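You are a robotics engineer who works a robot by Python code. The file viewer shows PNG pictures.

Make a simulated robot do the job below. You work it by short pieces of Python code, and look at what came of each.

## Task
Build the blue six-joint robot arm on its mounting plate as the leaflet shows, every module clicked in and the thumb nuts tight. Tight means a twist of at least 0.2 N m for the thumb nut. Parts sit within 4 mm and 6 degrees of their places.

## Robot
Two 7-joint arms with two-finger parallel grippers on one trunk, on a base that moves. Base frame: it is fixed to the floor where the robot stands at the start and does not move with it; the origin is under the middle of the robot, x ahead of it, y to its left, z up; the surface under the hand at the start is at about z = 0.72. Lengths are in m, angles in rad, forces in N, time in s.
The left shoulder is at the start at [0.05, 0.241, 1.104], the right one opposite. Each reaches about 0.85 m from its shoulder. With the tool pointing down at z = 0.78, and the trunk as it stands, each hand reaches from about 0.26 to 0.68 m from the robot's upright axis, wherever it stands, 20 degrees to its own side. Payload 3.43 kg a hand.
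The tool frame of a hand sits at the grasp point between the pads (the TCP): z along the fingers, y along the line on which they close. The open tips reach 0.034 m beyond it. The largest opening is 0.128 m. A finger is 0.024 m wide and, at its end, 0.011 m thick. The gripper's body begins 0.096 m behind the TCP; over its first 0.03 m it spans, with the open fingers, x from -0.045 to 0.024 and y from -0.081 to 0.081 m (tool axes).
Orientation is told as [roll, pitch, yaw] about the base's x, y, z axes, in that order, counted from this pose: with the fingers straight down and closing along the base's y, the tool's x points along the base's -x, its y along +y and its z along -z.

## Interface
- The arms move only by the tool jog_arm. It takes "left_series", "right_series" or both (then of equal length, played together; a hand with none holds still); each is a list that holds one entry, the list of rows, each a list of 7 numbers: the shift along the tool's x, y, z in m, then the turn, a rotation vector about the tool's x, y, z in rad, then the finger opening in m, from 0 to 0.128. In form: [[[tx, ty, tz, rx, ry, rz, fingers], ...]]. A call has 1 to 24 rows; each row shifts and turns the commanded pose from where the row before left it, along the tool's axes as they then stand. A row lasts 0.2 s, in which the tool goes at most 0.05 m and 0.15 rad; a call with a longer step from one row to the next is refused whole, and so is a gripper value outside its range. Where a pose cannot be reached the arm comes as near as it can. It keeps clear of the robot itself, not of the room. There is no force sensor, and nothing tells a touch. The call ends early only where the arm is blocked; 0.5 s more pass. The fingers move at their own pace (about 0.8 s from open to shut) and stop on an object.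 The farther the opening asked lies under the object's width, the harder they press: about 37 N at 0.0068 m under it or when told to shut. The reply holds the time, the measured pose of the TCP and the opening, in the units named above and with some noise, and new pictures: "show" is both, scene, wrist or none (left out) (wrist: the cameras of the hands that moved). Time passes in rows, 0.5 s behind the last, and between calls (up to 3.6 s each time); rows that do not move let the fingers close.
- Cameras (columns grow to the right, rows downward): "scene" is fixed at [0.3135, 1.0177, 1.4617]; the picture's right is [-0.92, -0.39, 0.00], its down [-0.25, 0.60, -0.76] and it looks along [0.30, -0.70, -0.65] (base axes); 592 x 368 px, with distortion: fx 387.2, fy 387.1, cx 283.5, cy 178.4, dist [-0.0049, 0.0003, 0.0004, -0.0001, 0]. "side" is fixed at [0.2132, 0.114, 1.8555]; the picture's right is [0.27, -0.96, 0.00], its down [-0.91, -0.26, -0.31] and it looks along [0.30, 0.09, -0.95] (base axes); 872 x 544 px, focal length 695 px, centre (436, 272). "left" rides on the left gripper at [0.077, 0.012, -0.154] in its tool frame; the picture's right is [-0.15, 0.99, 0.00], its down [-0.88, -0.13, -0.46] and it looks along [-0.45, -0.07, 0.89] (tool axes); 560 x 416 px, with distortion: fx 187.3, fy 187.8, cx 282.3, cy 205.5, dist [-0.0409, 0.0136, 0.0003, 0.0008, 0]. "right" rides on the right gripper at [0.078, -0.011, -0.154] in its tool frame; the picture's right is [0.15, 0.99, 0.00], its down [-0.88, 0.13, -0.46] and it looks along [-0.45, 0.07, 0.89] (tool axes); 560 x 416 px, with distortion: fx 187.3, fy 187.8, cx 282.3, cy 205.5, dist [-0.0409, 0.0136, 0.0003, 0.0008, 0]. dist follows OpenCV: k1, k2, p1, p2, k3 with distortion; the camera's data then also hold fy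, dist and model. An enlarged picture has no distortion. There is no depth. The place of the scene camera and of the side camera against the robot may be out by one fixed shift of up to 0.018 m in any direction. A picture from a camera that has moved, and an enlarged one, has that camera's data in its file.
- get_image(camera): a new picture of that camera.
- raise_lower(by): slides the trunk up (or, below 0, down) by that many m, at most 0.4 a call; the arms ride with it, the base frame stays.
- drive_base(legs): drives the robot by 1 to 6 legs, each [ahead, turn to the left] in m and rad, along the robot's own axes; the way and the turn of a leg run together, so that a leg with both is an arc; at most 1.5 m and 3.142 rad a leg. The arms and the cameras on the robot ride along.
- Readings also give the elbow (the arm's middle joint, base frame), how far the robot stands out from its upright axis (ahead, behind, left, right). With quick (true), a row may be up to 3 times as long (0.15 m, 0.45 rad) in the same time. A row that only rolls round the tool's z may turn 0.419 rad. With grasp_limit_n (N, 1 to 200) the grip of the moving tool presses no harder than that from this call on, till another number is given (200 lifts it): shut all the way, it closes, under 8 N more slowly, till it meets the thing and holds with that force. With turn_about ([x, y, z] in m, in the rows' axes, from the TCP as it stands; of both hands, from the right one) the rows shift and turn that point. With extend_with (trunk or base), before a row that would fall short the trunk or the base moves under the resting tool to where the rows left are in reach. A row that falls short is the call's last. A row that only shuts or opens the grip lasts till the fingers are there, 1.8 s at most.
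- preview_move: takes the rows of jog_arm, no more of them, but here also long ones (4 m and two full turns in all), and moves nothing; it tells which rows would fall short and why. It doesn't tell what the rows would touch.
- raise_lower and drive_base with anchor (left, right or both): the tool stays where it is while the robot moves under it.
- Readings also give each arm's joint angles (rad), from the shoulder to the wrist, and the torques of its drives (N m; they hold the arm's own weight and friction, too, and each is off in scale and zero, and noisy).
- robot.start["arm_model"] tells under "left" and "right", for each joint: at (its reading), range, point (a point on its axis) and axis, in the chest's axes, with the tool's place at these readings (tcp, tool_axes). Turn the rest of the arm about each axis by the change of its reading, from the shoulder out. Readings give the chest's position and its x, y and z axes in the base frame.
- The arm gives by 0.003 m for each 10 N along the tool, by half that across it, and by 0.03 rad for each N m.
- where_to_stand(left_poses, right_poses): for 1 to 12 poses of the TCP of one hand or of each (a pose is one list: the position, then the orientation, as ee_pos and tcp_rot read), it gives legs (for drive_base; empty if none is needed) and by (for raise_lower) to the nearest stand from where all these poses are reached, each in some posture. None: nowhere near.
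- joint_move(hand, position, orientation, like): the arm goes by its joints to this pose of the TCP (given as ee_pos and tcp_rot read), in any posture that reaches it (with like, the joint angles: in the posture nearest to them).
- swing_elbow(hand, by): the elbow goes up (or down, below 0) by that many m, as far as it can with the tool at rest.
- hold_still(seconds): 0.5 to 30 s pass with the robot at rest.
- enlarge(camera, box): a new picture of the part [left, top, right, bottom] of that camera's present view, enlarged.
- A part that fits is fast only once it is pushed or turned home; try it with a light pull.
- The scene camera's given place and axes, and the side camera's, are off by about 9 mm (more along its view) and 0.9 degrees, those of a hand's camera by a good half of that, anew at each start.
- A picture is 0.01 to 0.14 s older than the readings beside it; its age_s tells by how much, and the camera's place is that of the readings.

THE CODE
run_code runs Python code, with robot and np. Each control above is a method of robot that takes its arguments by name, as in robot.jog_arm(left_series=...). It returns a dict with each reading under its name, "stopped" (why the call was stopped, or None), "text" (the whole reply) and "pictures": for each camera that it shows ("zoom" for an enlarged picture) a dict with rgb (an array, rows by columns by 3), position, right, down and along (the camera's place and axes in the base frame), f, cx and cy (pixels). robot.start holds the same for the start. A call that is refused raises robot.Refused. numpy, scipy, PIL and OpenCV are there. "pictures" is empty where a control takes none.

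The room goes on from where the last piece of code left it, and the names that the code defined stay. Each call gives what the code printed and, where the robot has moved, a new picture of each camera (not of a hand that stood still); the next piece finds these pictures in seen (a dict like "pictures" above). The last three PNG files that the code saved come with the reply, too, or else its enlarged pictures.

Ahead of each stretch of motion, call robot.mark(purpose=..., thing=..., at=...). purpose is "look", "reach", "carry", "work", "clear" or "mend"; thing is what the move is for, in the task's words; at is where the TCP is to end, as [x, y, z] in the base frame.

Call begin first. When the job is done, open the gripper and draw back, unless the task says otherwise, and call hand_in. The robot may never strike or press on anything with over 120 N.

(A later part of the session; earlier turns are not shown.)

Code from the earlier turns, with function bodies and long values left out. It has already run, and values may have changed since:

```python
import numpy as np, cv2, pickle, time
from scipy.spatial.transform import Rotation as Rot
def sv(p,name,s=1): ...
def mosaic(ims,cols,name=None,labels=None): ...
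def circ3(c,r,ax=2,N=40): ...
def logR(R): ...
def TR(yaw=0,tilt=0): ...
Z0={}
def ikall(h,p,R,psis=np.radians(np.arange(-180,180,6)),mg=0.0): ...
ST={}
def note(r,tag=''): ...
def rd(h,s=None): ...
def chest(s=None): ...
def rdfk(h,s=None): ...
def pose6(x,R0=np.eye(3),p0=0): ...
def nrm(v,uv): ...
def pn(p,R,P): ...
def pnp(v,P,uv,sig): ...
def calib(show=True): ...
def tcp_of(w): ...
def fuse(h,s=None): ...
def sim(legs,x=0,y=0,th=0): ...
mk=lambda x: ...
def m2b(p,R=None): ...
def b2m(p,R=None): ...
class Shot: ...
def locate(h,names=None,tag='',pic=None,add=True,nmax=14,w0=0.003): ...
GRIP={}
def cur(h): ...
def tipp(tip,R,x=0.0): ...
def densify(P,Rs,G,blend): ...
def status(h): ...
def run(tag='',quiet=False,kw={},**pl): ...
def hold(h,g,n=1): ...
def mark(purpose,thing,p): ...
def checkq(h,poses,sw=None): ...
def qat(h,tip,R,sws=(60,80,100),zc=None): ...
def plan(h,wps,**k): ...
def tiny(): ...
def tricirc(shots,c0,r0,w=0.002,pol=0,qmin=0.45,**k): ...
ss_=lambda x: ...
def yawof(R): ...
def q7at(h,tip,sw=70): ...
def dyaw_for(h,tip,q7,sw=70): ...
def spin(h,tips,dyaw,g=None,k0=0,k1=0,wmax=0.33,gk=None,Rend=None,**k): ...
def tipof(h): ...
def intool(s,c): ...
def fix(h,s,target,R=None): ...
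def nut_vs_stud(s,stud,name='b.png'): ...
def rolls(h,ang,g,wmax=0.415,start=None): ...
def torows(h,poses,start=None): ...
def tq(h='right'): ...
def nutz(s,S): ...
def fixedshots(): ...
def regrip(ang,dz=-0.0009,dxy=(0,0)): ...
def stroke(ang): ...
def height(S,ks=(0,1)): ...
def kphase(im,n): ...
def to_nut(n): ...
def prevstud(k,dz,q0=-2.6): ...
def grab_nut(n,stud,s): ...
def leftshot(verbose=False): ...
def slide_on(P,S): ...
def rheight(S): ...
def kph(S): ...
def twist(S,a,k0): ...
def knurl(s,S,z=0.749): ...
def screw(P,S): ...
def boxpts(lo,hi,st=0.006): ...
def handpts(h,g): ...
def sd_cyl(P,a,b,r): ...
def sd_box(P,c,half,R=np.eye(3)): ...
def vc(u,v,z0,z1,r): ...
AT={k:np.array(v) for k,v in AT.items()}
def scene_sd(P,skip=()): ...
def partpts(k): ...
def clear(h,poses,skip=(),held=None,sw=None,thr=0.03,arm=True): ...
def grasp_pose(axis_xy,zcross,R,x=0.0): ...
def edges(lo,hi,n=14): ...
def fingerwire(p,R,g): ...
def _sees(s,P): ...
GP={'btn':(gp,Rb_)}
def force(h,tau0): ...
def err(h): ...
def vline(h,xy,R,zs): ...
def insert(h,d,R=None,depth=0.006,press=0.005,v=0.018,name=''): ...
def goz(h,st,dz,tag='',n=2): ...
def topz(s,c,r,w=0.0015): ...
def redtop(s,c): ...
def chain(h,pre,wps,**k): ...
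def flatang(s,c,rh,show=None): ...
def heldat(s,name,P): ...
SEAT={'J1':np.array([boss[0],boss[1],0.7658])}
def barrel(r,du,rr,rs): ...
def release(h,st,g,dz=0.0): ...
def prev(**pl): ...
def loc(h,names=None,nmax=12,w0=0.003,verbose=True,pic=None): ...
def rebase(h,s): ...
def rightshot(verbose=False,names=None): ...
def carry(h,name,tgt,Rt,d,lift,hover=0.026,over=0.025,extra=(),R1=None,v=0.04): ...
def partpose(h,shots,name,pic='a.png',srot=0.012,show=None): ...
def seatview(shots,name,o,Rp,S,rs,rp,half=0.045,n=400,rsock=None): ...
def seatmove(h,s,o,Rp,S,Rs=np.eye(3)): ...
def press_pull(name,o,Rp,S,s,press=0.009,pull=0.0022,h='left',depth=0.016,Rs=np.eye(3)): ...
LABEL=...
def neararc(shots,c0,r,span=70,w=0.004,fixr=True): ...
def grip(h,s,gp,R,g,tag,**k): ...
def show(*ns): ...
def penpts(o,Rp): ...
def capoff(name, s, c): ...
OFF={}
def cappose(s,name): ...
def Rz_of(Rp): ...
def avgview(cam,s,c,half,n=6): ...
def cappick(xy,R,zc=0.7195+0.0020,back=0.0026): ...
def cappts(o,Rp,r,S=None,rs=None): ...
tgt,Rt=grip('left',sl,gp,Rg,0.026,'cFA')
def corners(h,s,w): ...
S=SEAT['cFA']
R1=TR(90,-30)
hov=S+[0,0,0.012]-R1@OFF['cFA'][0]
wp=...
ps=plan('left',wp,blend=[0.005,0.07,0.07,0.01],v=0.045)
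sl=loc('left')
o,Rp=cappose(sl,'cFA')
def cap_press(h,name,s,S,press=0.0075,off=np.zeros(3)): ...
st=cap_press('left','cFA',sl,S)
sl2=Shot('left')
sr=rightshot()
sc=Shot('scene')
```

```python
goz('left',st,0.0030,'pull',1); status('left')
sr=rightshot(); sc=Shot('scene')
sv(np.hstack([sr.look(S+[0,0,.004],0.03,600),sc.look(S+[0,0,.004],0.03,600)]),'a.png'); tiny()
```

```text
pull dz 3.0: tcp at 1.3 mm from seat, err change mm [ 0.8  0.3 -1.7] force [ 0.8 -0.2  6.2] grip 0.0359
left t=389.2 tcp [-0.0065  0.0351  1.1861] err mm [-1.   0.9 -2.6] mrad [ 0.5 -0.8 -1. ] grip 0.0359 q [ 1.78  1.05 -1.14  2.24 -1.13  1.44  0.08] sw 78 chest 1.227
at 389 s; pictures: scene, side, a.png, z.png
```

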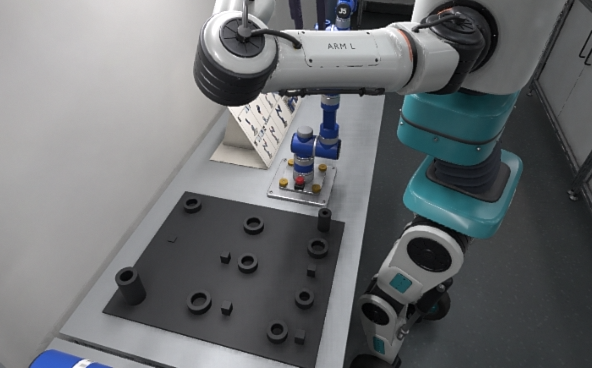

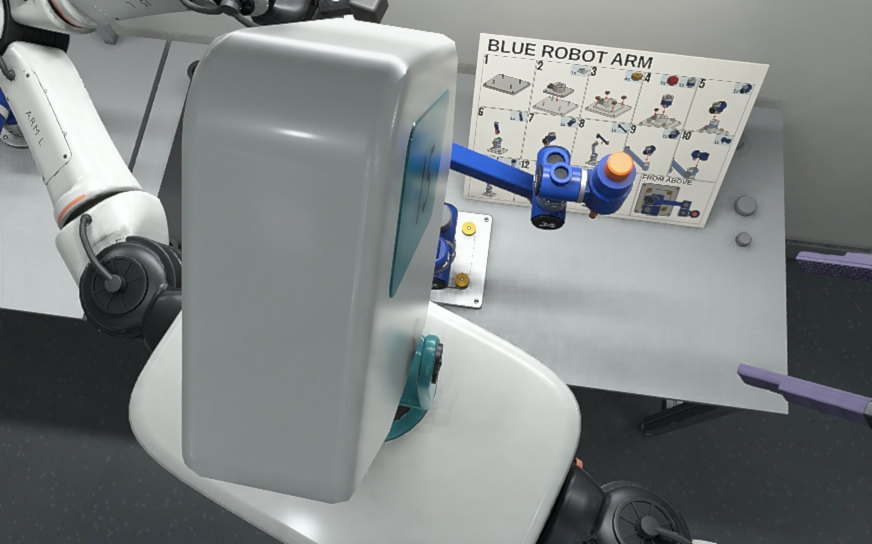

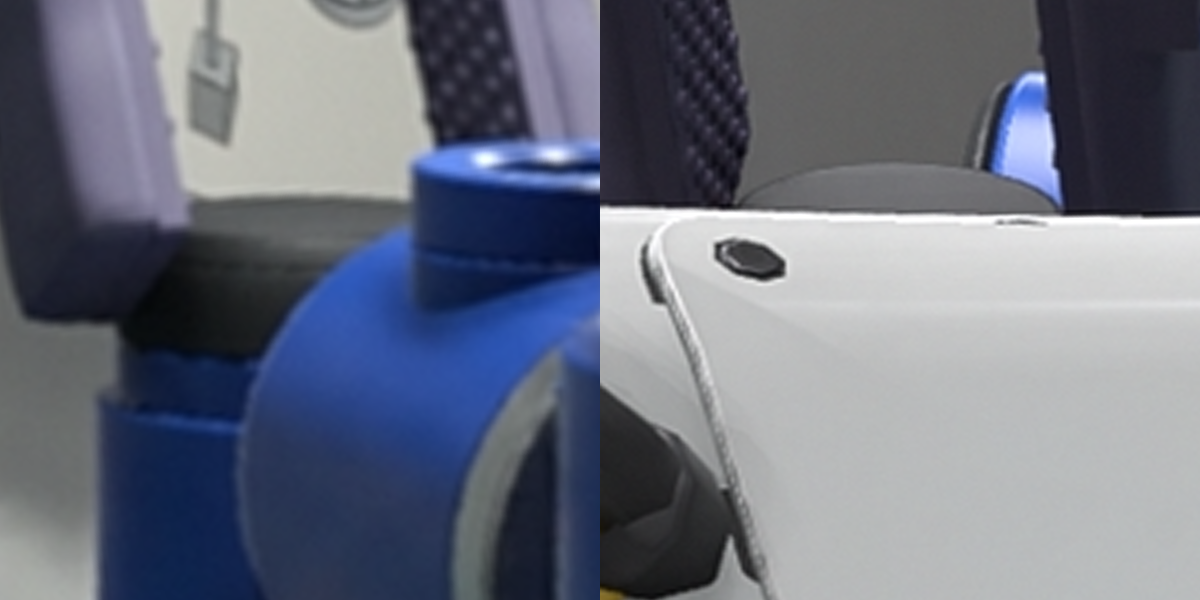

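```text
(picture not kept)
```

```python
AT['cFA']=SEAT['cFA'].copy()
sl=loc('left'); sd=Shot('side'); sc=Shot('scene')
RC=dict(cJ3=.018,cJ4=.015,cJ5=.012); ims=[]
for k,r in RC.items():
    P=np.r_[AT[k][:2],0.7313]
    for s in (sl,sd):
        c=s.circ(P,r-.003,0.003); print(k,s.cam,c)
        ims.append(s.look(P,0.04,330,cappts(P-[0,0,.0118],np.eye(3),r)))
mosaic([ims[i] for i in (0,2,4,1,3,5)],3,'a.png')
ims=[]
for k,r in RC.items():
    for s in (sl,sd):
        print('socket',k,s.cam,SEAT[k],s.circ(SEAT[k],r-.0002,0.002)); ims.append(s.look(SEAT[k],0.025,330,[circ3(SEAT[k],r)]))
mosaic([ims[i] for i in (0,2,4,1,3,5)],3,'b.png')
E=[np.linspace([.114,-.449,.716],[.262,-.449,.98],20),np.linspace([.114,-.449,.716],[.31,-.449,.716],20)]
sv(np.hstack([s.look([0.22,-0.47,0.78],0.2,600,E) for s in (sl,sd)]),'c.png')
```

```text
left J5s:0.7 J4s:0.9 s_fl:0.3 s_nr:0.3 s_fr:0.4 | tcp [-0.0075  0.0353  1.186 ] vis-read [-1.   0.2 -0.1] [-1.6  0.1  0.1]
cJ3 left (array([ 0.1617, -0.519 ,  0.7313]), np.float64(0.016029121029165393), np.float64(0.875), 0.0003639434717885192)
cJ3 side (array([ 0.1608, -0.5181,  0.7313]), np.float64(0.015703661886401283), np.float64(0.7416666666666667), 0.00012242766054755427)
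cJ4 left (array([ 0.281 , -0.5023,  0.7313]), np.float64(0.012753303118154355), np.float64(0.2916666666666667), 0.00047298935494950576)
cJ4 side (array([ 0.2869, -0.5021,  0.7313]), np.float64(0.011350454536420264), np.float64(0.49166666666666664), 0.00018768558520897992)
cJ5 left (array([ 0.098 , -0.5157,  0.7313]), np.float64(0.010048789704798835), np.float64(0.8583333333333333), 0.0003476997539272614)
cJ5 side (array([ 0.0977, -0.5149,  0.7313]), np.float64(0.010058828188986655), np.float64(0.7416666666666667), 0.00019021720473864985)
socket cJ3 left [-0.0611  0.0255  1.0802] (array([-0.0614,  0.0256,  1.0802]), np.float64(0.017714872795058113), np.float64(0.6333333333333333), 6.0807930671220003e-05)
socket cJ3 side [-0.0611  0.0255  1.0802] (array([-0.0607,  0.0235,  1.0802]), np.float64(0.01710713378725571), np.float64(0.36666666666666664), 0.00012050632630092453)
socket cJ4 left [-0.0076 -0.1393  1.1245] (array([-0.0077, -0.1394,  1.1245]), np.float64(0.014945735743289421), np.float64(0.8583333333333333), 0.00011235973190614371)
socket cJ4 side [-0.0076 -0.1393  1.1245] (array([-0.0074, -0.1399,  1.1245]), np.float64(0.014583990018871139), np.float64(0.6333333333333333), 7.899600487449221e-05)
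socket cJ5 left [-0.0538 -0.1394  1.1857] (array([-0.0537, -0.1394,  1.1857]), np.float64(0.011936649192980198), np.float64(0.675), 6.953471456911277e-05)
socket cJ5 side [-0.0538 -0.1394  1.1857] (array([-0.0534, -0.1401,  1.1857]), np.float64(0.011651072135013069), np.float64(0.8333333333333334), 7.484077586352113e-05)
at 389 s; pictures: a.png, b.png, c.png
```

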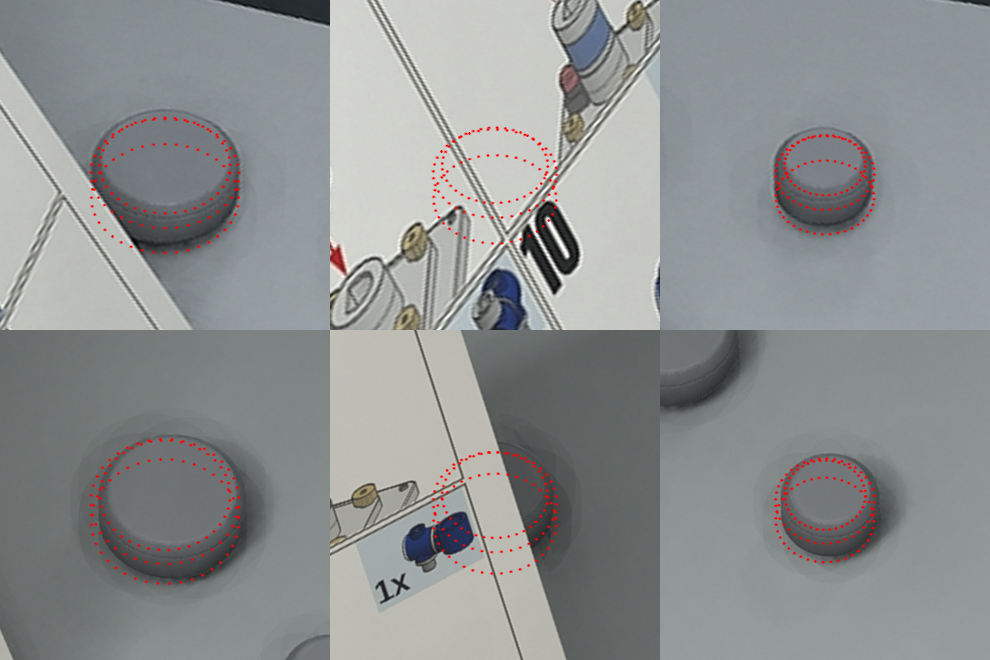

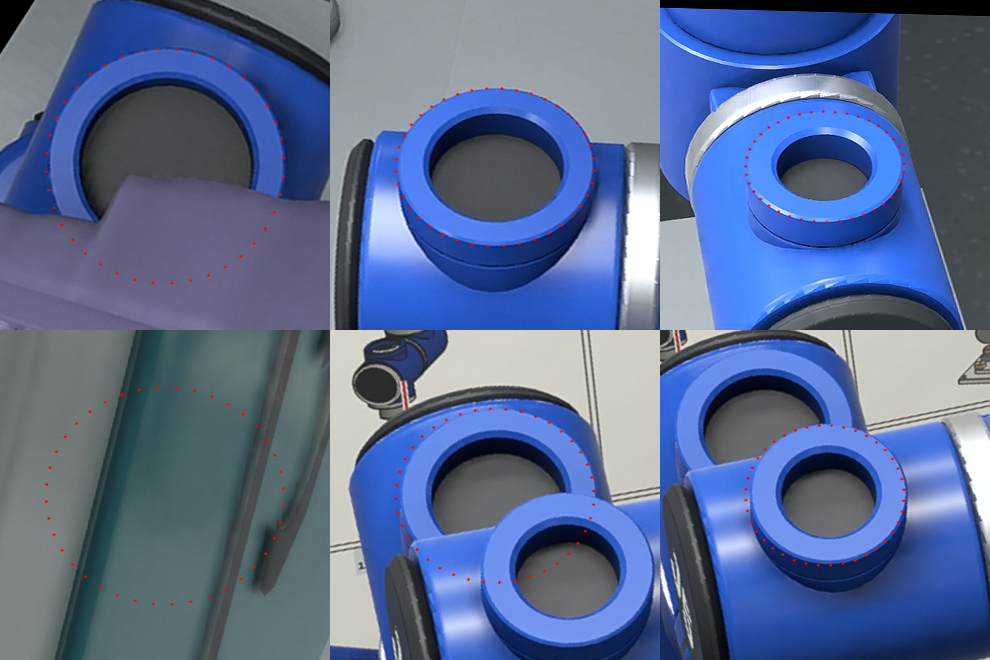

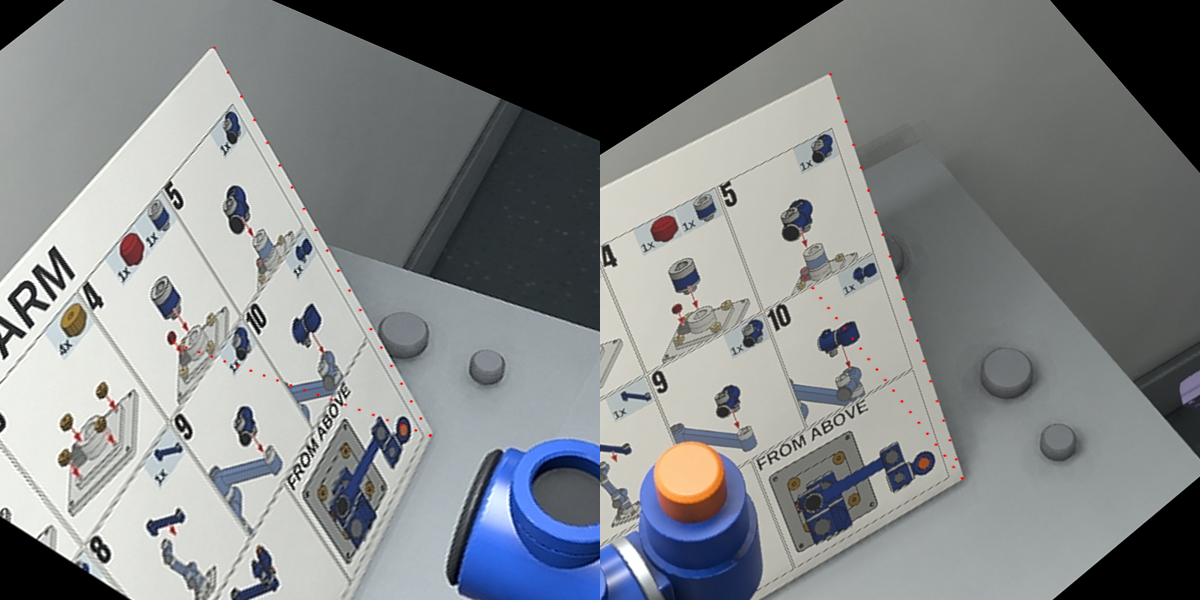

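```python
AT['cJ3']=np.array([0.1612,-0.5185,0.7195]); AT['cJ5']=np.array([0.0978,-0.5153,0.7195]); AT['cJ4']=np.array([0.288,-0.501,0.7195])
SEAT['cJ3']=np.array([-0.0613,0.0255,1.0802]); SEAT['cJ4']=np.array([-0.0076,-0.1394,1.1245]); SEAT['cJ5']=np.array([-0.0537,-0.1395,1.1857])
show('ikall','swivel','fk')
c,Rc=chest(); print(b2m(c),np.degrees(logR(b2m(c,Rc)[1])),Z0['right'])
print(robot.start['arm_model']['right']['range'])
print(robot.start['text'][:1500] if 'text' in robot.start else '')
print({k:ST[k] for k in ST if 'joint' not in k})
```

```text
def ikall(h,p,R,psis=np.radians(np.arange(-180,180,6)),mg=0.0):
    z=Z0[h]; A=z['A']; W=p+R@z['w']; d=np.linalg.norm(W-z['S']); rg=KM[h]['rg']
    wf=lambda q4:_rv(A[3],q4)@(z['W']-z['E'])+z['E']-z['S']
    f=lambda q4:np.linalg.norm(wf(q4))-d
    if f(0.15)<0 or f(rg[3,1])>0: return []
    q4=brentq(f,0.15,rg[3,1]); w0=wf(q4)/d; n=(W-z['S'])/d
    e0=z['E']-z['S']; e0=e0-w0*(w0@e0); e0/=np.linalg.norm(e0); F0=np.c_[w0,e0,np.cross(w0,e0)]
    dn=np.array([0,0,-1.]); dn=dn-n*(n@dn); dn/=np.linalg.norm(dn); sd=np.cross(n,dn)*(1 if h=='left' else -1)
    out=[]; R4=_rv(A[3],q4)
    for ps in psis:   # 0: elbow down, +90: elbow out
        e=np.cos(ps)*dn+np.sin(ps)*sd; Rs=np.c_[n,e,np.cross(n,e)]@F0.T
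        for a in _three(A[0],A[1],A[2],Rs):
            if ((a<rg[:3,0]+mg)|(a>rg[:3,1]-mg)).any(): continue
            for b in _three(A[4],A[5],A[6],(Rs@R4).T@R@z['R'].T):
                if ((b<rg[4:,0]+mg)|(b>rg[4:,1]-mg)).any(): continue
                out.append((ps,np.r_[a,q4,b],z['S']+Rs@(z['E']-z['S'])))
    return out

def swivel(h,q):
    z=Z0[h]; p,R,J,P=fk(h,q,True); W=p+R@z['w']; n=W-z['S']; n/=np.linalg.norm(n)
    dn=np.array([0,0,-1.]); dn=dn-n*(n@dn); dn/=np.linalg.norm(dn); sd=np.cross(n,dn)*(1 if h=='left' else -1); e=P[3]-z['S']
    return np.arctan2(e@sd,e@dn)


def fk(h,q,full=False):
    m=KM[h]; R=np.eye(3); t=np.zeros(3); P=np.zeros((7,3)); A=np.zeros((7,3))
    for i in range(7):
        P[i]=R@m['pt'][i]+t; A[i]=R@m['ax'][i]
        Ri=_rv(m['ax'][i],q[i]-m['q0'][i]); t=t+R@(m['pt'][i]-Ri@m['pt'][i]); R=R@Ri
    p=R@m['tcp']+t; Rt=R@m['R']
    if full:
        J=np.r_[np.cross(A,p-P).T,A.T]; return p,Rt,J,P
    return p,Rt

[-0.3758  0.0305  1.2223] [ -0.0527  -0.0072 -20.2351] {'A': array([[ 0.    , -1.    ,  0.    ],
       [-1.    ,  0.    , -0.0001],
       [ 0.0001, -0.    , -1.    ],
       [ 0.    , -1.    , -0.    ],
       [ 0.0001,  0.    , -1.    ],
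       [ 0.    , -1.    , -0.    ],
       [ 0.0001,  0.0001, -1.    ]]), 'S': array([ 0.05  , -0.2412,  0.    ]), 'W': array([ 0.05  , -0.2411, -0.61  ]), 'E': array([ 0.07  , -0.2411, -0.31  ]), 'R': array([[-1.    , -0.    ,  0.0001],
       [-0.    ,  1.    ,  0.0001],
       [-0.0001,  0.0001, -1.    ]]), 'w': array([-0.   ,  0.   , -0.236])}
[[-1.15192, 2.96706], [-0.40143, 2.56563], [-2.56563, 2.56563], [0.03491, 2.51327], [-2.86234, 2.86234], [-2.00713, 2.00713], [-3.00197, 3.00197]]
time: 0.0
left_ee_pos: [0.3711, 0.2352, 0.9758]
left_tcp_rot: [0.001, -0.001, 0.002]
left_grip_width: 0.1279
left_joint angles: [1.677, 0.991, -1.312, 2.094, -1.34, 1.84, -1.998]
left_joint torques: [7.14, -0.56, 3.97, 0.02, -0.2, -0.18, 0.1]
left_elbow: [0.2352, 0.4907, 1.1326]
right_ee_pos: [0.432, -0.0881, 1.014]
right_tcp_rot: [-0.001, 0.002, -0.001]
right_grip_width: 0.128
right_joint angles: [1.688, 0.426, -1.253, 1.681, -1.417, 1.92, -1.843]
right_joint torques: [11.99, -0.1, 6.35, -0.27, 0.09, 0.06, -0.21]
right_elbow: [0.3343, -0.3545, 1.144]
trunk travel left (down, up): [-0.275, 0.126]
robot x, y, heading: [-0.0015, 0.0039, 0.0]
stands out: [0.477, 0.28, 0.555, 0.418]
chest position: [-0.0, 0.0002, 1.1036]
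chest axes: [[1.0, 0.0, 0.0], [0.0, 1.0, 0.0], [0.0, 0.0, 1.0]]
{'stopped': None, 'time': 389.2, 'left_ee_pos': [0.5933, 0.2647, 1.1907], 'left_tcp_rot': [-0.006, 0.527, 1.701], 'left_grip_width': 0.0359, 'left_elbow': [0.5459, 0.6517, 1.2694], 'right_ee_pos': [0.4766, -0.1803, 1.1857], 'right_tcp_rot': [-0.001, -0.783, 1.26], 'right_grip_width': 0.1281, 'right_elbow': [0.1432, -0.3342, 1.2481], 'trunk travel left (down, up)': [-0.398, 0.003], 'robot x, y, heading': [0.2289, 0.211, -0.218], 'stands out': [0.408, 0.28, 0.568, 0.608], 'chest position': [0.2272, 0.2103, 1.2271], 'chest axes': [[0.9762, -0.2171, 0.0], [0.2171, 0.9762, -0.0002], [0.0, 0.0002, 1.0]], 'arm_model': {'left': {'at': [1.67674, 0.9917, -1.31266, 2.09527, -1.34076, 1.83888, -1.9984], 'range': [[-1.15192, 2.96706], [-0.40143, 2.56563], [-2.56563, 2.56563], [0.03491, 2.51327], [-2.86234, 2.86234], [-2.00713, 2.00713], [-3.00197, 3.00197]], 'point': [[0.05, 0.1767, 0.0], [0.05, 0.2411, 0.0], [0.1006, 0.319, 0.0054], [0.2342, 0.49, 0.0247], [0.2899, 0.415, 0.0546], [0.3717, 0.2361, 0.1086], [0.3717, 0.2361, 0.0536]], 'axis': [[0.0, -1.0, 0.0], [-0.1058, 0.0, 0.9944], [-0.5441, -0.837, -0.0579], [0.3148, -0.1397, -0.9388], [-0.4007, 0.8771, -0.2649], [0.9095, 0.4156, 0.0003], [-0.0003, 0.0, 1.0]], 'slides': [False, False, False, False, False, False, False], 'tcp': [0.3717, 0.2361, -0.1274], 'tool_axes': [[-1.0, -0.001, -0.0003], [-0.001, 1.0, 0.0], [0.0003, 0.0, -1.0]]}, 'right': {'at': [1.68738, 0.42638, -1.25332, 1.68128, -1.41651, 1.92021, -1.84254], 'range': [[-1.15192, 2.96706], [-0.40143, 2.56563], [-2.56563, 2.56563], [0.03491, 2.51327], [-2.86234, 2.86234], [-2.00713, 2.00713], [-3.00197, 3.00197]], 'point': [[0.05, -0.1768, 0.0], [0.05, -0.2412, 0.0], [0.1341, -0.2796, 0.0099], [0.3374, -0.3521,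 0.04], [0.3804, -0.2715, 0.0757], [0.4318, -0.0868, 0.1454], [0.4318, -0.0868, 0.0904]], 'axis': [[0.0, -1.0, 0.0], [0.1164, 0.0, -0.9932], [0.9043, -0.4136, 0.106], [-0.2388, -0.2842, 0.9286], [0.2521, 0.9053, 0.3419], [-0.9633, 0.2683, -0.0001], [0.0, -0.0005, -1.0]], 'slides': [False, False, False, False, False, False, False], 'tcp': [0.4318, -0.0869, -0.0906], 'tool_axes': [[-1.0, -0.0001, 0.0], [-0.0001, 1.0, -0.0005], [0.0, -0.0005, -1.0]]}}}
at 389 s; pictures: none, as the robot has not moved
```

```python
def evalp(h,p,R,g,head=-20.2,zc=1.2223,pos=(-0.376,0.0305),skip=(),sws=np.arange(20,125,10)):
    Rc=Rot.from_euler('z',head,degrees=True).as_matrix(); c=np.r_[pos,zc]
    o=[x for x in ikall(h,Rc.T@(p-c),Rc.T@R,np.radians(sws),0.08) if x[1][1]>-0.25]
    G={k:p+v@R.T for k,v in handpts(h,g).items()}; best=(9,'')
    for k,P in G.items():
        for n,d in scene_sd(P,skip).items():
            if n in skip or (k=='finger' and n=='table'): continue
            if d.min()<best[0]: best=(d.min(),k+'-'+n)
    Pb=(np.vstack([G['body'],G['cam']])-c)@Rc; sb=min(sd_box(Pb,[0,0,-0.03],[.14,.19,.17]).min(),sd_box(Pb,[0,0,.3],[.12,.14,.15]).min())
    if not o: return 'no ik   hand %.0f %s self %.0f'%(best[0]*1e3,best[1],sb*1e3)
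    x=min(o,key=lambda x:abs(x[0]-1.4)+0.3*(x[1][5]<0)); E=c+Rc@x[2]; W=p-0.236*R[:,2]; S_=c+Rc@Z0[h]['S']; t=np.linspace(0,1,14)[:,None]
    A=np.vstack([E+(W-E)*t,E+(S_-E)*t]); a=min((d.min()-0.06,n) for n,d in scene_sd(A,skip).items())
    return 'hand %.0f %s self %.0f arm %.0f %s sw %.0f (%d) q %s'%(best[0]*1e3,best[1],sb*1e3,a[0]*1e3,a[1],np.degrees(x[0]),len(o),np.round(x[1],1))
def cplace(name,R): return cappick(SEAT[name],R,zc=SEAT[name][2]+0.0023,back=0.003)
own=dict(cJ5=('cJ5',),cJ3=('cJ3',),cJ4=('cJ4',))
for name in ('cJ5','cJ3'):
  for tilt in (30,40,-35):
    for yaw in ((-25,-10,10) if tilt>0 else (-190,-170,-150)):
        R=TR(yaw,tilt); print(name,'pick',yaw,tilt,evalp('right',cappick(AT[name],R),R,2*RC[name]+0.024,skip=own[name]))
    for yaw in ((0,25,45,70,90,120) if tilt>0 else (-150,-135,-110,-90,-60)):
        R=TR(yaw,tilt); print(name,'  place',yaw,tilt,evalp('right',cplace(name,R),R,2*RC[name]+0.008,skip=own[name]+(('J5',) if name=='cJ5' else ('J3',))))
```

```text
cJ5 pick -25 30 hand 23 finger-cJ3 self 333 arm 173 leaf sw 80 (20) q [ 0.9  0.7 -1.2  1.1 -2.3  0.8 -2.5]
cJ5 pick -10 30 hand 30 finger-cJ3 self 349 arm 185 leaf sw 90 (16) q [ 1.   0.8 -1.4  1.1 -2.   0.6 -2.9]
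cJ5 pick 10 30 hand 27 finger-cJ3 self 387 arm 186 table sw 80 (22) q [ 0.9  0.7 -1.1  0.9 -1.7  0.7  2.6]
cJ5   place 0 30 hand 5 finger-tool self 25 arm 158 pen sw 90 (8) q [ 1.9  0.5 -1.1  2.2 -1.5  1.8 -1.8]
cJ5   place 25 30 hand 3 finger-tool self 68 arm 160 pen sw 80 (18) q [ 1.8  0.6 -1.   2.2 -1.4  1.7 -2.3]
cJ5   place 45 30 hand 5 finger-pen self 98 arm 161 pen sw 80 (16) q [ 1.8  0.7 -1.1  2.1 -1.2  1.5 -2.8]
cJ5   place 70 30 hand 13 finger-pen self 140 arm 158 pen sw 90 (18) q [ 2.   0.8 -1.4  1.9 -0.9  1.4  2.8]
cJ5   place 90 30 hand 20 finger-pen self 152 arm 150 pen sw 80 (18) q [ 1.8  0.7 -1.2  1.8 -0.9  1.6  2.5]
cJ5   place 120 30 hand 9 finger-pen self 184 arm 133 pen sw 80 (12) q [ 1.8  0.5 -1.3  1.5 -0.8  1.8  2. ]
cJ5 pick -25 40 hand 26 finger-cJ3 self 300 arm 161 table sw 80 (19) q [ 0.7  0.8 -1.2  1.3 -2.7  0.7 -2.2]
cJ5 pick -10 40 hand 32 finger-leaf self 321 arm 161 table sw 80 (18) q [ 0.7  0.8 -1.1  1.2 -2.3  0.5 -2.8]
cJ5 pick 10 40 hand 30 finger-cJ3 self 371 arm 161 table sw 80 (22) q [ 0.7  0.8 -1.   1.  -1.5  0.6  2.4]
cJ5   place 0 40 hand 5 finger-tool self 3 arm 159 pen sw 90 (8) q [ 1.9  0.5 -1.1  2.3 -1.6  1.8 -1.7]
cJ5   place 25 40 hand 1 finger-tool self 53 arm 167 pen sw 80 (20) q [ 1.8  0.8 -1.   2.3 -1.5  1.5 -2.3]
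cJ5   place 45 40 hand 0 finger-pen self 86 arm 159 pen sw 80 (18) q [ 1.8  0.9 -1.1  2.2 -1.2  1.3 -2.8]
cJ5   place 70 40 hand 5 finger-pen self 140 arm 150 pen sw 80 (19) q [ 1.8  0.9 -1.2  2.  -1.   1.3  2.8]
cJ5   place 90 40 hand 12 finger-pen self 160 arm 148 pen sw 80 (20) q [ 1.8  0.8 -1.3  1.8 -0.8  1.5  2.4]
cJ5   place 120 40 hand 2 finger-pen self 202 arm 132 pen sw 80 (11) q [ 1.8  0.5 -1.3  1.5 -0.7  1.8  1.9]
cJ5 pick -190 -35 hand 31 finger-cJ3 self 334 arm 175 table sw 80 (18) q [ 0.8  0.8 -1.1  1.2 -2.2  0.6  0.2]
cJ5 pick -170 -35 hand 28 finger-cJ3 self 378 arm 175 table sw 80 (22) q [ 0.8  0.8 -1.1  0.9 -1.6  0.7 -0.6]
cJ5 pick -150 -35 hand 19 finger-cJ3 self 428 arm 175 table sw 80 (22) q [ 1.   0.6 -1.1  0.5 -1.2  0.9 -1.4]
cJ5   place -150 -35 hand 2 finger-tool self 63 arm 165 pen sw 80 (20) q [ 1.8  0.7 -1.   2.2 -1.4  1.5  0.7]
cJ5   place -135 -35 hand 2 finger-pen self 86 arm 161 pen sw 80 (16) q [ 1.8  0.8 -1.1  2.2 -1.2  1.4  0.4]
cJ5   place -110 -35 hand 10 finger-pen self 140 arm 154 pen sw 80 (19) q [ 1.8  0.8 -1.2  2.  -1.   1.4 -0.3]
cJ5   place -90 -35 hand 16 finger-pen self 162 arm 149 pen sw 80 (19) q [ 1.8  0.7 -1.2  1.8 -0.9  1.5 -0.7]
cJ5   place -60 -35 hand 6 finger-pen self 201 arm 133 pen sw 80 (11) q [ 1.8  0.5 -1.3  1.5 -0.8  1.8 -1.2]
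cJ3 pick -25 30 hand 11 finger-leaf self 383 arm 118 leaf sw 80 (20) q [ 1.   0.5 -1.3  0.7 -2.2  0.7 -2.7]
cJ3 pick -10 30 hand 18 finger-leaf self 397 arm 132 leaf sw 80 (14) q [ 1.   0.5 -1.3  0.6  1.3 -0.7 -0.1]
cJ3 pick 10 30 no ik   hand 24 finger-leaf self 430
cJ3   place 0 30 hand 17 finger-FA self -39 arm 25 pen sw 90 (8) q [ 1.7 -0.1 -1.3  2.1 -1.8  1.9 -1.3]
cJ3   place 25 30 hand 6 finger-FA self 4 arm 24 pen sw 80 (12) q [ 1.6  0.  -1.2  2.2 -1.9  1.7 -1.9]
cJ3   place 45 30 hand 0 finger-FA self 34 arm 35 pen sw 80 (14) q [ 1.6  0.2 -1.2  2.2 -1.8  1.5 -2.3]
cJ3   place 70 30 hand -4 finger-FA self 76 arm 27 pen sw 80 (13) q [ 1.6  0.3 -1.2  2.1 -1.5  1.4 -2.9]
cJ3   place 90 30 hand -5 finger-FA self 87 arm 14 pen sw 80 (14) q [ 1.6  0.3 -1.3  1.9 -1.3  1.3  2.9]
cJ3   place 120 30 hand -13 finger-FA self 120 arm 0 pen sw 80 (16) q [ 1.6  0.1 -1.3  1.6 -1.1  1.5  2.3]
cJ3 pick -25 40 hand 8 finger-leaf self 349 arm 136 leaf sw 80 (20) q [ 0.9  0.6 -1.3  0.9 -2.5  0.6 -2.4]
cJ3 pick -10 40 hand 17 finger-leaf self 366 arm 152 leaf sw 80 (16) q [ 0.9  0.6 -1.2  0.9  1.1 -0.5  0.1]
cJ3 pick 10 40 hand 25 finger-leaf self 411 arm 161 table sw 80 (21) q [ 1.   0.5 -1.2  0.5 -1.2  0.6  2.1]
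cJ3   place 0 40 hand 19 finger-FA self -62 arm 48 pen sw 100 (6) q [ 1.8 -0.1 -1.4  2.2 -1.9  1.8 -1.2]
cJ3   place 25 40 hand 7 finger-FA self -25 arm 32 tool sw 80 (12) q [ 1.5  0.1 -1.2  2.4 -2.1  1.7 -1.8]
cJ3   place 45 40 hand 2 finger-FA self 22 arm 51 pen sw 80 (16) q [ 1.5  0.3 -1.2  2.3 -1.9  1.4 -2.2]
cJ3   place 70 40 hand -4 finger-FA self 76 arm 27 pen sw 80 (13) q [ 1.5  0.4 -1.3  2.2 -1.6  1.1 -2.9]
cJ3   place 90 40 hand -14 cam-J5 self 96 arm 2 pen sw 80 (20) q [ 1.5  0.4 -1.3  2.  -1.3  1.2  2.8]
cJ3   place 120 40 hand -13 finger-FA self 138 arm -10 pen sw 80 (18) q [ 1.6  0.2 -1.3  1.6 -1.   1.4  2.1]
cJ3 pick -190 -35 hand 18 finger-leaf self 380 arm 143 leaf sw 80 (13) q [ 0.9  0.6 -1.2  0.8 -1.9  0.6  0. ]
cJ3 pick -170 -35 hand 25 finger-leaf self 420 arm 160 leaf sw 80 (22) q [ 1.   0.5 -1.2  0.4 -1.3  0.7 -1. ]
cJ3 pick -150 -35 no ik   hand 26 finger-cJ5 self 472
cJ3   place -150 -35 hand 5 finger-FA self -1 arm 34 pen sw 80 (12) q [ 1.6  0.1 -1.2  2.3 -1.9  1.7  1.2]
cJ3   place -135 -35 hand 1 finger-FA self 22 arm 43 pen sw 80 (16) q [ 1.6  0.2 -1.2  2.3 -1.8  1.5  0.9]
cJ3   place -110 -35 hand -4 finger-FA self 76 arm 28 pen sw 80 (13) q [ 1.6  0.3 -1.2  2.1 -1.5  1.3  0.2]
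cJ3   place -90 -35 hand -4 finger-FA self 98 arm 10 pen sw 80 (18) q [ 1.6  0.3 -1.3  2.  -1.3  1.3 -0.3]
cJ3   place -60 -35 hand -13 finger-FA self 134 arm -5 pen sw 80 (16) q [ 1.6  0.2 -1.3  1.6 -1.   1.5 -0.9]
at 389 s; pictures: none, as the robot has not moved
```

```python
for tilt in (-22,-26,-30):
    for name,yp,ypl in (('cJ5',(-180,-190),(-90,-100)),('cJ3',(-180,-190),(-150,-160,-170))):
        for yaw in yp:
            R=TR(yaw,tilt); print(name,'pick',yaw,tilt,evalp('right',cappick(AT[name],R),R,2*RC[name]+0.024,skip=own[name]))
        for yaw in ypl:
            R=TR(yaw,tilt); print(name,'  place',yaw,tilt,evalp('right',cplace(name,R),R,2*RC[name]+0.008,skip=own[name]+(('J5',) if name=='cJ5' else ('J3',))))
def pv(h,wps):
    ps=[(*m2b(w[0],w[1]),GRIP[h]) for w in wps]
    return robot.preview_move(**{h+'_series':[torows(h,ps)]})['text']
for tilt in (-22,-26,-30):
  for yaw in (-150,-160,-170):
    Rk=TR(-185,tilt); Rl=TR(yaw,tilt); a=cappick(AT['cJ3'],Rk); b=cplace('cJ3',Rl)
    print(tilt,yaw,pv('right',[(a+[-0.1,0,0.2],TR(-200,tilt)),(a,Rk),(a+[-0.05,0,0.15],Rk),([-0.1,-0.35,1.2],TR(-150,tilt)),([-0.11,-0.1,1.25],TR(-150,tilt)),(b+[0,0,0.08],Rl),(b,Rl),(b-[0,0,0.008],Rl)])[:400])
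```

```text
cJ5 pick -180 -22 hand 30 finger-leaf self 391 arm 170 leaf sw 80 (18) q [ 1.   0.6 -1.2  0.9 -1.8  0.9 -0.2]
cJ5 pick -190 -22 hand 28 finger-cJ3 self 379 arm 165 leaf sw 80 (12) q [ 1.   0.7 -1.2  0.9 -2.   0.9  0.1]
cJ5   place -90 -22 hand 25 finger-tool self 151 arm 147 pen sw 80 (12) q [ 1.8  0.6 -1.2  1.8 -1.   1.7 -0.5]
cJ5   place -100 -22 hand 22 finger-tool self 145 arm 150 pen sw 80 (13) q [ 1.8  0.6 -1.2  1.8 -1.   1.7 -0.3]
cJ3 pick -180 -22 no ik   hand 22 finger-leaf self 439
cJ3 pick -190 -22 no ik   hand 19 finger-leaf self 428
cJ3   place -150 -22 hand 4 finger-FA self 23 arm 19 pen sw 80 (12) q [ 1.6  0.  -1.2  2.  -1.7  1.7  1.1]
cJ3   place -160 -22 hand 7 finger-FA self 18 arm 14 pen sw 80 (10) q [ 1.6 -0.  -1.2  2.  -1.8  1.8  1.3]
cJ3   place -170 -22 hand 11 finger-FA self 17 arm 8 pen sw 80 (10) q [ 1.6 -0.1 -1.2  2.  -1.8  1.9  1.5]
cJ5 pick -180 -26 hand 30 finger-leaf self 378 arm 181 leaf sw 80 (17) q [ 0.9  0.7 -1.2  0.9 -1.9  0.8 -0.2]
cJ5 pick -190 -26 hand 29 finger-cJ3 self 364 arm 175 leaf sw 80 (14) q [ 0.9  0.7 -1.2  1.  -2.   0.8  0.1]
cJ5   place -90 -26 hand 23 finger-pen self 155 arm 149 pen sw 80 (14) q [ 1.8  0.6 -1.2  1.8 -1.   1.6 -0.6]
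cJ5   place -100 -26 hand 19 finger-pen self 146 arm 152 pen sw 80 (18) q [ 1.8  0.6 -1.2  1.8 -1.   1.6 -0.4]
cJ3 pick -180 -26 hand 22 finger-leaf self 424 arm 130 leaf sw 80 (22) q [ 1.1  0.3 -1.3  0.3 -1.5  0.8 -0.6]
cJ3 pick -190 -26 hand 19 finger-leaf self 412 arm 122 leaf sw 80 (15) q [ 1.1  0.4 -1.3  0.5 -1.8  0.7 -0.2]
cJ3   place -150 -26 hand 5 finger-FA self 15 arm 24 pen sw 80 (12) q [ 1.6  0.  -1.2  2.1 -1.8  1.7  1.2]
cJ3   place -160 -26 hand 7 finger-FA self 8 arm 16 pen sw 80 (10) q [ 1.6 -0.  -1.2  2.1 -1.8  1.8  1.4]
cJ3   place -170 -26 hand 11 finger-FA self -1 arm 8 pen sw 80 (10) q [ 1.6 -0.1 -1.2  2.1 -1.8  1.9  1.5]
cJ5 pick -180 -30 hand 31 finger-leaf self 366 arm 186 table sw 80 (17) q [ 0.8  0.7 -1.1  1.  -1.9  0.7 -0.2]
cJ5 pick -190 -30 hand 30 finger-cJ3 self 349 arm 185 leaf sw 80 (16) q [ 0.8  0.7 -1.2  1.1 -2.1  0.7  0.2]
cJ5   place -90 -30 hand 20 finger-pen self 158 arm 150 pen sw 80 (18) q [ 1.8  0.7 -1.2  1.8 -0.9  1.6 -0.6]
cJ5   place -100 -30 hand 16 finger-pen self 148 arm 153 pen sw 80 (20) q [ 1.8  0.7 -1.2  1.9 -1.   1.5 -0.4]
cJ3 pick -180 -30 hand 22 finger-leaf self 412 arm 140 leaf sw 80 (22) q [ 1.   0.5 -1.3  0.5 -1.6  0.7 -0.5]
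cJ3 pick -190 -30 hand 18 finger-leaf self 397 arm 132 leaf sw 80 (14) q [ 1.   0.5 -1.3  0.6 -1.9  0.7 -0.1]
cJ3   place -150 -30 hand 5 finger-FA self 7 arm 28 pen sw 80 (12) q [ 1.6  0.1 -1.2  2.2 -1.8  1.7  1.2]
cJ3   place -160 -30 hand 8 finger-FA self -3 arm 19 pen sw 80 (10) q [ 1.6 -0.  -1.2  2.2 -1.9  1.8  1.4]
cJ3   place -170 -30 hand 12 finger-FA self -17 arm 8 pen sw 80 (10) q [ 1.6 -0.1 -1.2  2.1 -1.9  1.9  1.6]
-22 -150 right hand would fall short: row 2, 6, 7, 8 (row 2: the arm is stretched; short by 0.003 m and 0.0 rad; another posture of the arm reaches the last pose; with extend_with the robot looks for a place from which the rows are in reach)
-22 -160 right hand would fall short: row 2, 6, 7, 8 (row 2: the arm is stretched; short by 0.003 m and 0.0 rad; another posture of the arm reaches the last pose; with extend_with the robot looks for a place from which the rows are in reach)
-22 -170 right hand would fall short: row 2, 6, 7, 8 (row 2: the arm is stretched; short by 0.003 m and 0.0 rad; another posture of the arm reaches the last pose; with extend_with the robot looks for a place from which the rows are in reach)
-26 -150 right hand would fall short: row 6, 7, 8 (row 6: the arm would meet the robot's body; short by 0.052 m and 0.0 rad; another posture of the arm reaches the last pose; with extend_with the robot looks for a place from which the rows are in reach)
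-26 -160 right hand would fall short: row 6, 7, 8 (row 6: the arm would meet the robot's body; short by 0.064 m and 0.07 rad; another posture of the arm reaches the last pose; with extend_with the robot looks for a place from which the rows are in reach)
-26 -170 right hand would fall short: row 6, 7, 8 (row 6: the arm would meet the robot's body; short by 0.074 m and 0.192 rad; another posture of the arm reaches the last pose; with extend_with the robot looks for a place from which the rows are in reach)
-30 -150 right hand would fall short: row 6, 7, 8 (row 6: the arm would meet the robot's body; short by 0.042 m and 0.0 rad; another posture of the arm reaches the last pose; with extend_with the robot looks for a place from which the rows are in reach)
-30 -160 right hand would fall short: row 6, 7, 8 (row 6: the arm would meet the robot's body; short by 0.058 m and 0.07 rad; another posture of the arm reaches the last pose; with extend_with the robot looks for a place from which the rows are in reach)
-30 -170 right hand would fall short: row 6, 7, 8 (row 6: the arm would meet the robot's body; short by 0.069 m and 0.175 rad; another posture of the arm reaches the last pose; with extend_with the robot looks for a place from which the rows are in reach)
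at 389 s; pictures: scene, side
```

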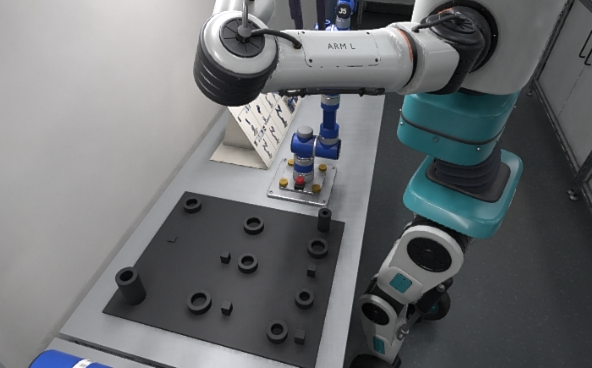

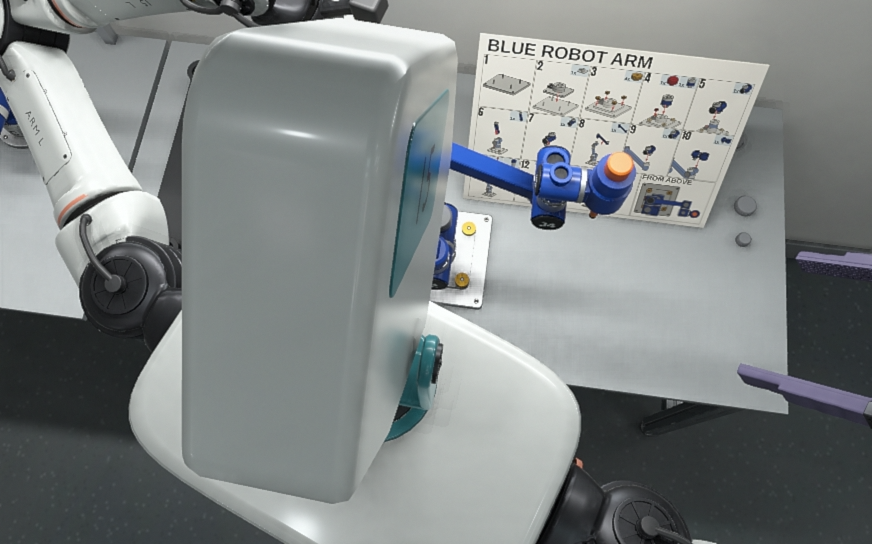

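```python
T,R,e0,tau=st
preL=release('left',st,0.056,0.001)
PL=np.array([0.07,0.22,1.13]); RL=TR(62,-70)
psL=chain('left',preL,[(T-0.035*R[:,2]+[0,0.005,0],R),([0.035,0.15,1.2],TR(76,-50),0.09),(PL,RL,0.09)],blend=[0.02,0.05],v=0.04); print(len(psL))
prev(left=psL); clear('left',psL[2:],skip=('cFA',),sw=80)
Rg=TR(-185,-28); gp=cappick(AT['cJ5'],Rg,zc=0.7218,back=0.003)
p0,R0=cur('right')
psR=plan('right',[(p0+[0.08,-0.09,-0.10],TR(100,25)),(gp-0.09*Rg[:,2]+[0,0,0.02],TR(-190,-22),0.048),(gp-0.03*Rg[:,2]+[0,0,0.004],Rg,0.048)],blend=[0.08,0.035],v=0.045); print(len(psR))
prev(right=psR+[(*m2b(gp,Rg),0.048)]); clear('right',psR+[(*m2b(gp,Rg),0.048)],sw=80); print(np.round(checkq('right',psR[::2]),2))
for p,R_,g in psR: print(np.round(b2m(p),3),np.round(b2m(p,R_)[1][:,2],2),round(g,3))
```

```text
11
  clear left: finger-FA 21.2@0
19
  clear right: finger-table 6.8@19, finger-cJ5 12.0@19
[[ 0.89  1.63 -0.53  1.86 -0.72  1.61  2.01 78.68 -0.52 -0.51  1.24]
 [ 1.72  1.42 -1.41  1.67 -0.88  1.75  1.79 78.68 -0.46 -0.52  1.24]
 [ 1.56  1.25 -1.3   1.5  -1.08  1.85  1.53 78.68 -0.4  -0.52  1.23]
 [ 1.47  1.13 -1.26  1.42 -1.28  1.84  1.27 78.68 -0.37 -0.52  1.21]
 [ 1.37  1.07 -1.22  1.43 -1.46  1.74  1.04 78.68 -0.35 -0.52  1.2 ]
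 [ 1.26  1.04 -1.17  1.46 -1.62  1.61  0.84 78.68 -0.34 -0.51  1.18]
 [ 1.14  1.   -1.14  1.48 -1.78  1.44  0.64 78.68 -0.34 -0.51  1.15]
 [ 1.03  0.97 -1.11  1.46 -1.93  1.26  0.43 78.68 -0.34 -0.5   1.13]
 [ 0.9   0.89 -1.09  1.34 -2.03  0.99  0.19 78.68 -0.33 -0.49  1.1 ]
 [ 0.84  0.82 -1.1   1.19 -2.02  0.83  0.06 78.68 -0.32 -0.47  1.08]]
[-0.174 -0.4    1.171] [ 0.26  0.63 -0.73] 0.128
[-0.161 -0.414  1.155] [ 0.2   0.61 -0.77] 0.128
[-0.146 -0.431  1.135] [ 0.12  0.58 -0.81] 0.128
[-0.131 -0.448  1.116] [ 0.05  0.53 -0.85] 0.128
[-0.115 -0.461  1.096] [ 0.    0.47 -0.88] 0.128
[-0.1   -0.472  1.076] [-0.03  0.41 -0.91] 0.122
[-0.085 -0.48   1.055] [-0.04  0.35 -0.94] 0.122
[-0.071 -0.486  1.034] [-0.03  0.29 -0.96] 0.111
[-0.057 -0.49   1.013] [-0.01  0.23 -0.97] 0.104
[-0.043 -0.493  0.992] [ 0.03  0.17 -0.99] 0.097
[-0.029 -0.496  0.972] [ 0.07  0.12 -0.99] 0.089
[-0.015 -0.498  0.951] [ 0.11  0.07 -0.99] 0.082
[-0.001 -0.501  0.93 ] [ 0.17  0.03 -0.99] 0.074
[ 0.012 -0.504  0.909] [ 0.22 -0.01 -0.98] 0.067
[ 0.026 -0.507  0.888] [ 0.28 -0.04 -0.96] 0.059
[ 0.041 -0.509  0.864] [ 0.34 -0.06 -0.94] 0.048
[ 0.059 -0.512  0.829] [ 0.41 -0.06 -0.91] 0.048
[ 0.07  -0.513  0.802] [ 0.45 -0.05 -0.89] 0.048
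[ 0.075 -0.513  0.788] [ 0.47 -0.04 -0.88] 0.048
at 389 s; pictures: scene, side
```

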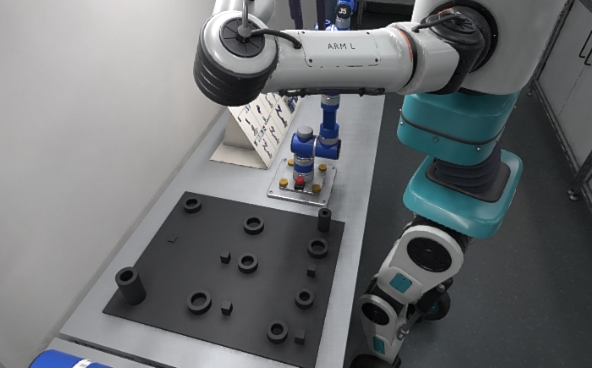

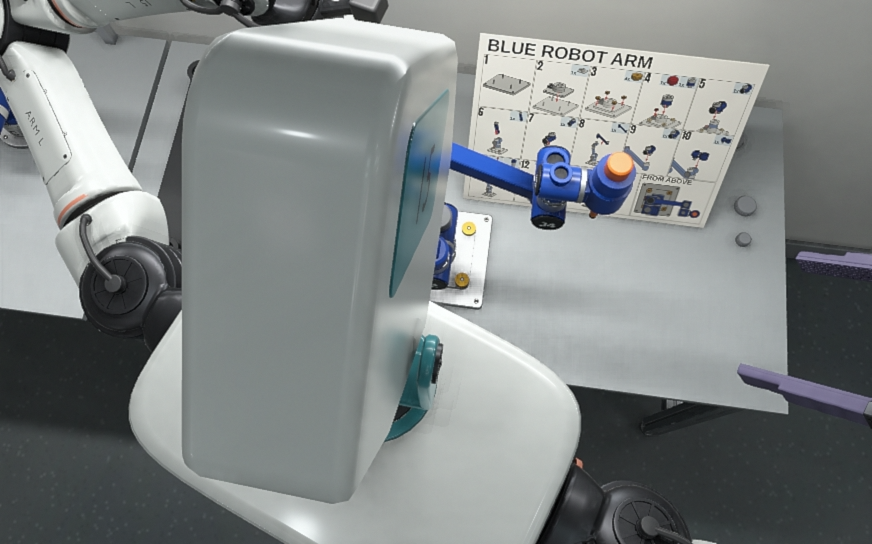

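```python
mark('clear',LABEL['cFA'],PL); run('release cFA',quiet=True,left=psL[:2])
mark('reach',LABEL['cJ5'],gp); run('to cJ5',left=psL[2:],right=psR)
sr=loc('right'); sl=loc('left'); sd=Shot('side'); sc=Shot('scene'); ims=[]
for k,r in RC.items():
    P=np.r_[AT[k][:2],0.7313]; print(k,sr.circ(P,r-.003,0.003),sr.circ(P-[0,0,.0028],r,0.002)[:3])
    ims.append(sr.look(P,0.035,400,cappts(AT[k],np.eye(3),r)))
sv(np.hstack(ims),'a.png')
sv(np.hstack([s.look(SEAT[k]+[0,0,.004],0.035,300) for k in ('cFA','cJ2') for s in (sl,sc)]+[s.look(SEAT['cJ5'],0.035,300) for s in (sl,sc)]),'b.png'); tiny()
```

```text
left t=394.4 tcp [0.0703 0.2206 1.1291] err mm [ 0.3  0.6 -0.9] mrad [-2.5 -6.1 -0.2] grip 0.0901 q [ 1.26  1.54 -1.29  1.6  -0.36  1.63 -1.63] sw 91 chest 1.228
right t=394.4 tcp [ 0.0781 -0.5114  0.7902] err mm [2.7 1.9 2.2] mrad [ 1.7 -0.1  7.6] grip 0.0484 q [ 0.91  0.83 -1.22  1.19 -1.96  0.78  0.08] sw 84 chest 1.228
  right  | tcp [ 0.0781 -0.5114  0.7902] vis-read [0. 0. 0.] [-0. -0.  0.]
  left nutB:0.1 nutC:0.2 s_nl:0.3 nutD:0.5 s_fr:0.3 | tcp [0.0704 0.2213 1.1288] vis-read [ 0.1  0.6 -0.3] [0.8 0.1 0.1]
cJ3 (array([ 0.1626, -0.518 ,  0.7313]), np.float64(0.015603917941374468), np.float64(0.8083333333333333), 0.0001089191241057647) (array([ 0.1601, -0.5189,  0.7285]), np.float64(0.01911572870725845), np.float64(0.6333333333333333))
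cJ4 (array([ 0.2896, -0.501 ,  0.7313]), np.float64(0.012701938140376748), np.float64(0.7666666666666667), 0.00014011642876877949) (array([ 0.2903, -0.5008,  0.7285]), np.float64(0.014602508522634644), np.float64(0.675))
cJ5 (array([ 0.0987, -0.5146,  0.7313]), np.float64(0.008986448889710395), np.float64(0.6583333333333333), 5.690625444698544e-05) (array([ 0.0984, -0.5146,  0.7285]), np.float64(0.012198719947390961), np.float64(0.7166666666666667))
at 394 s; pictures: scene, right, left, side, a.png, b.png, z.png
```

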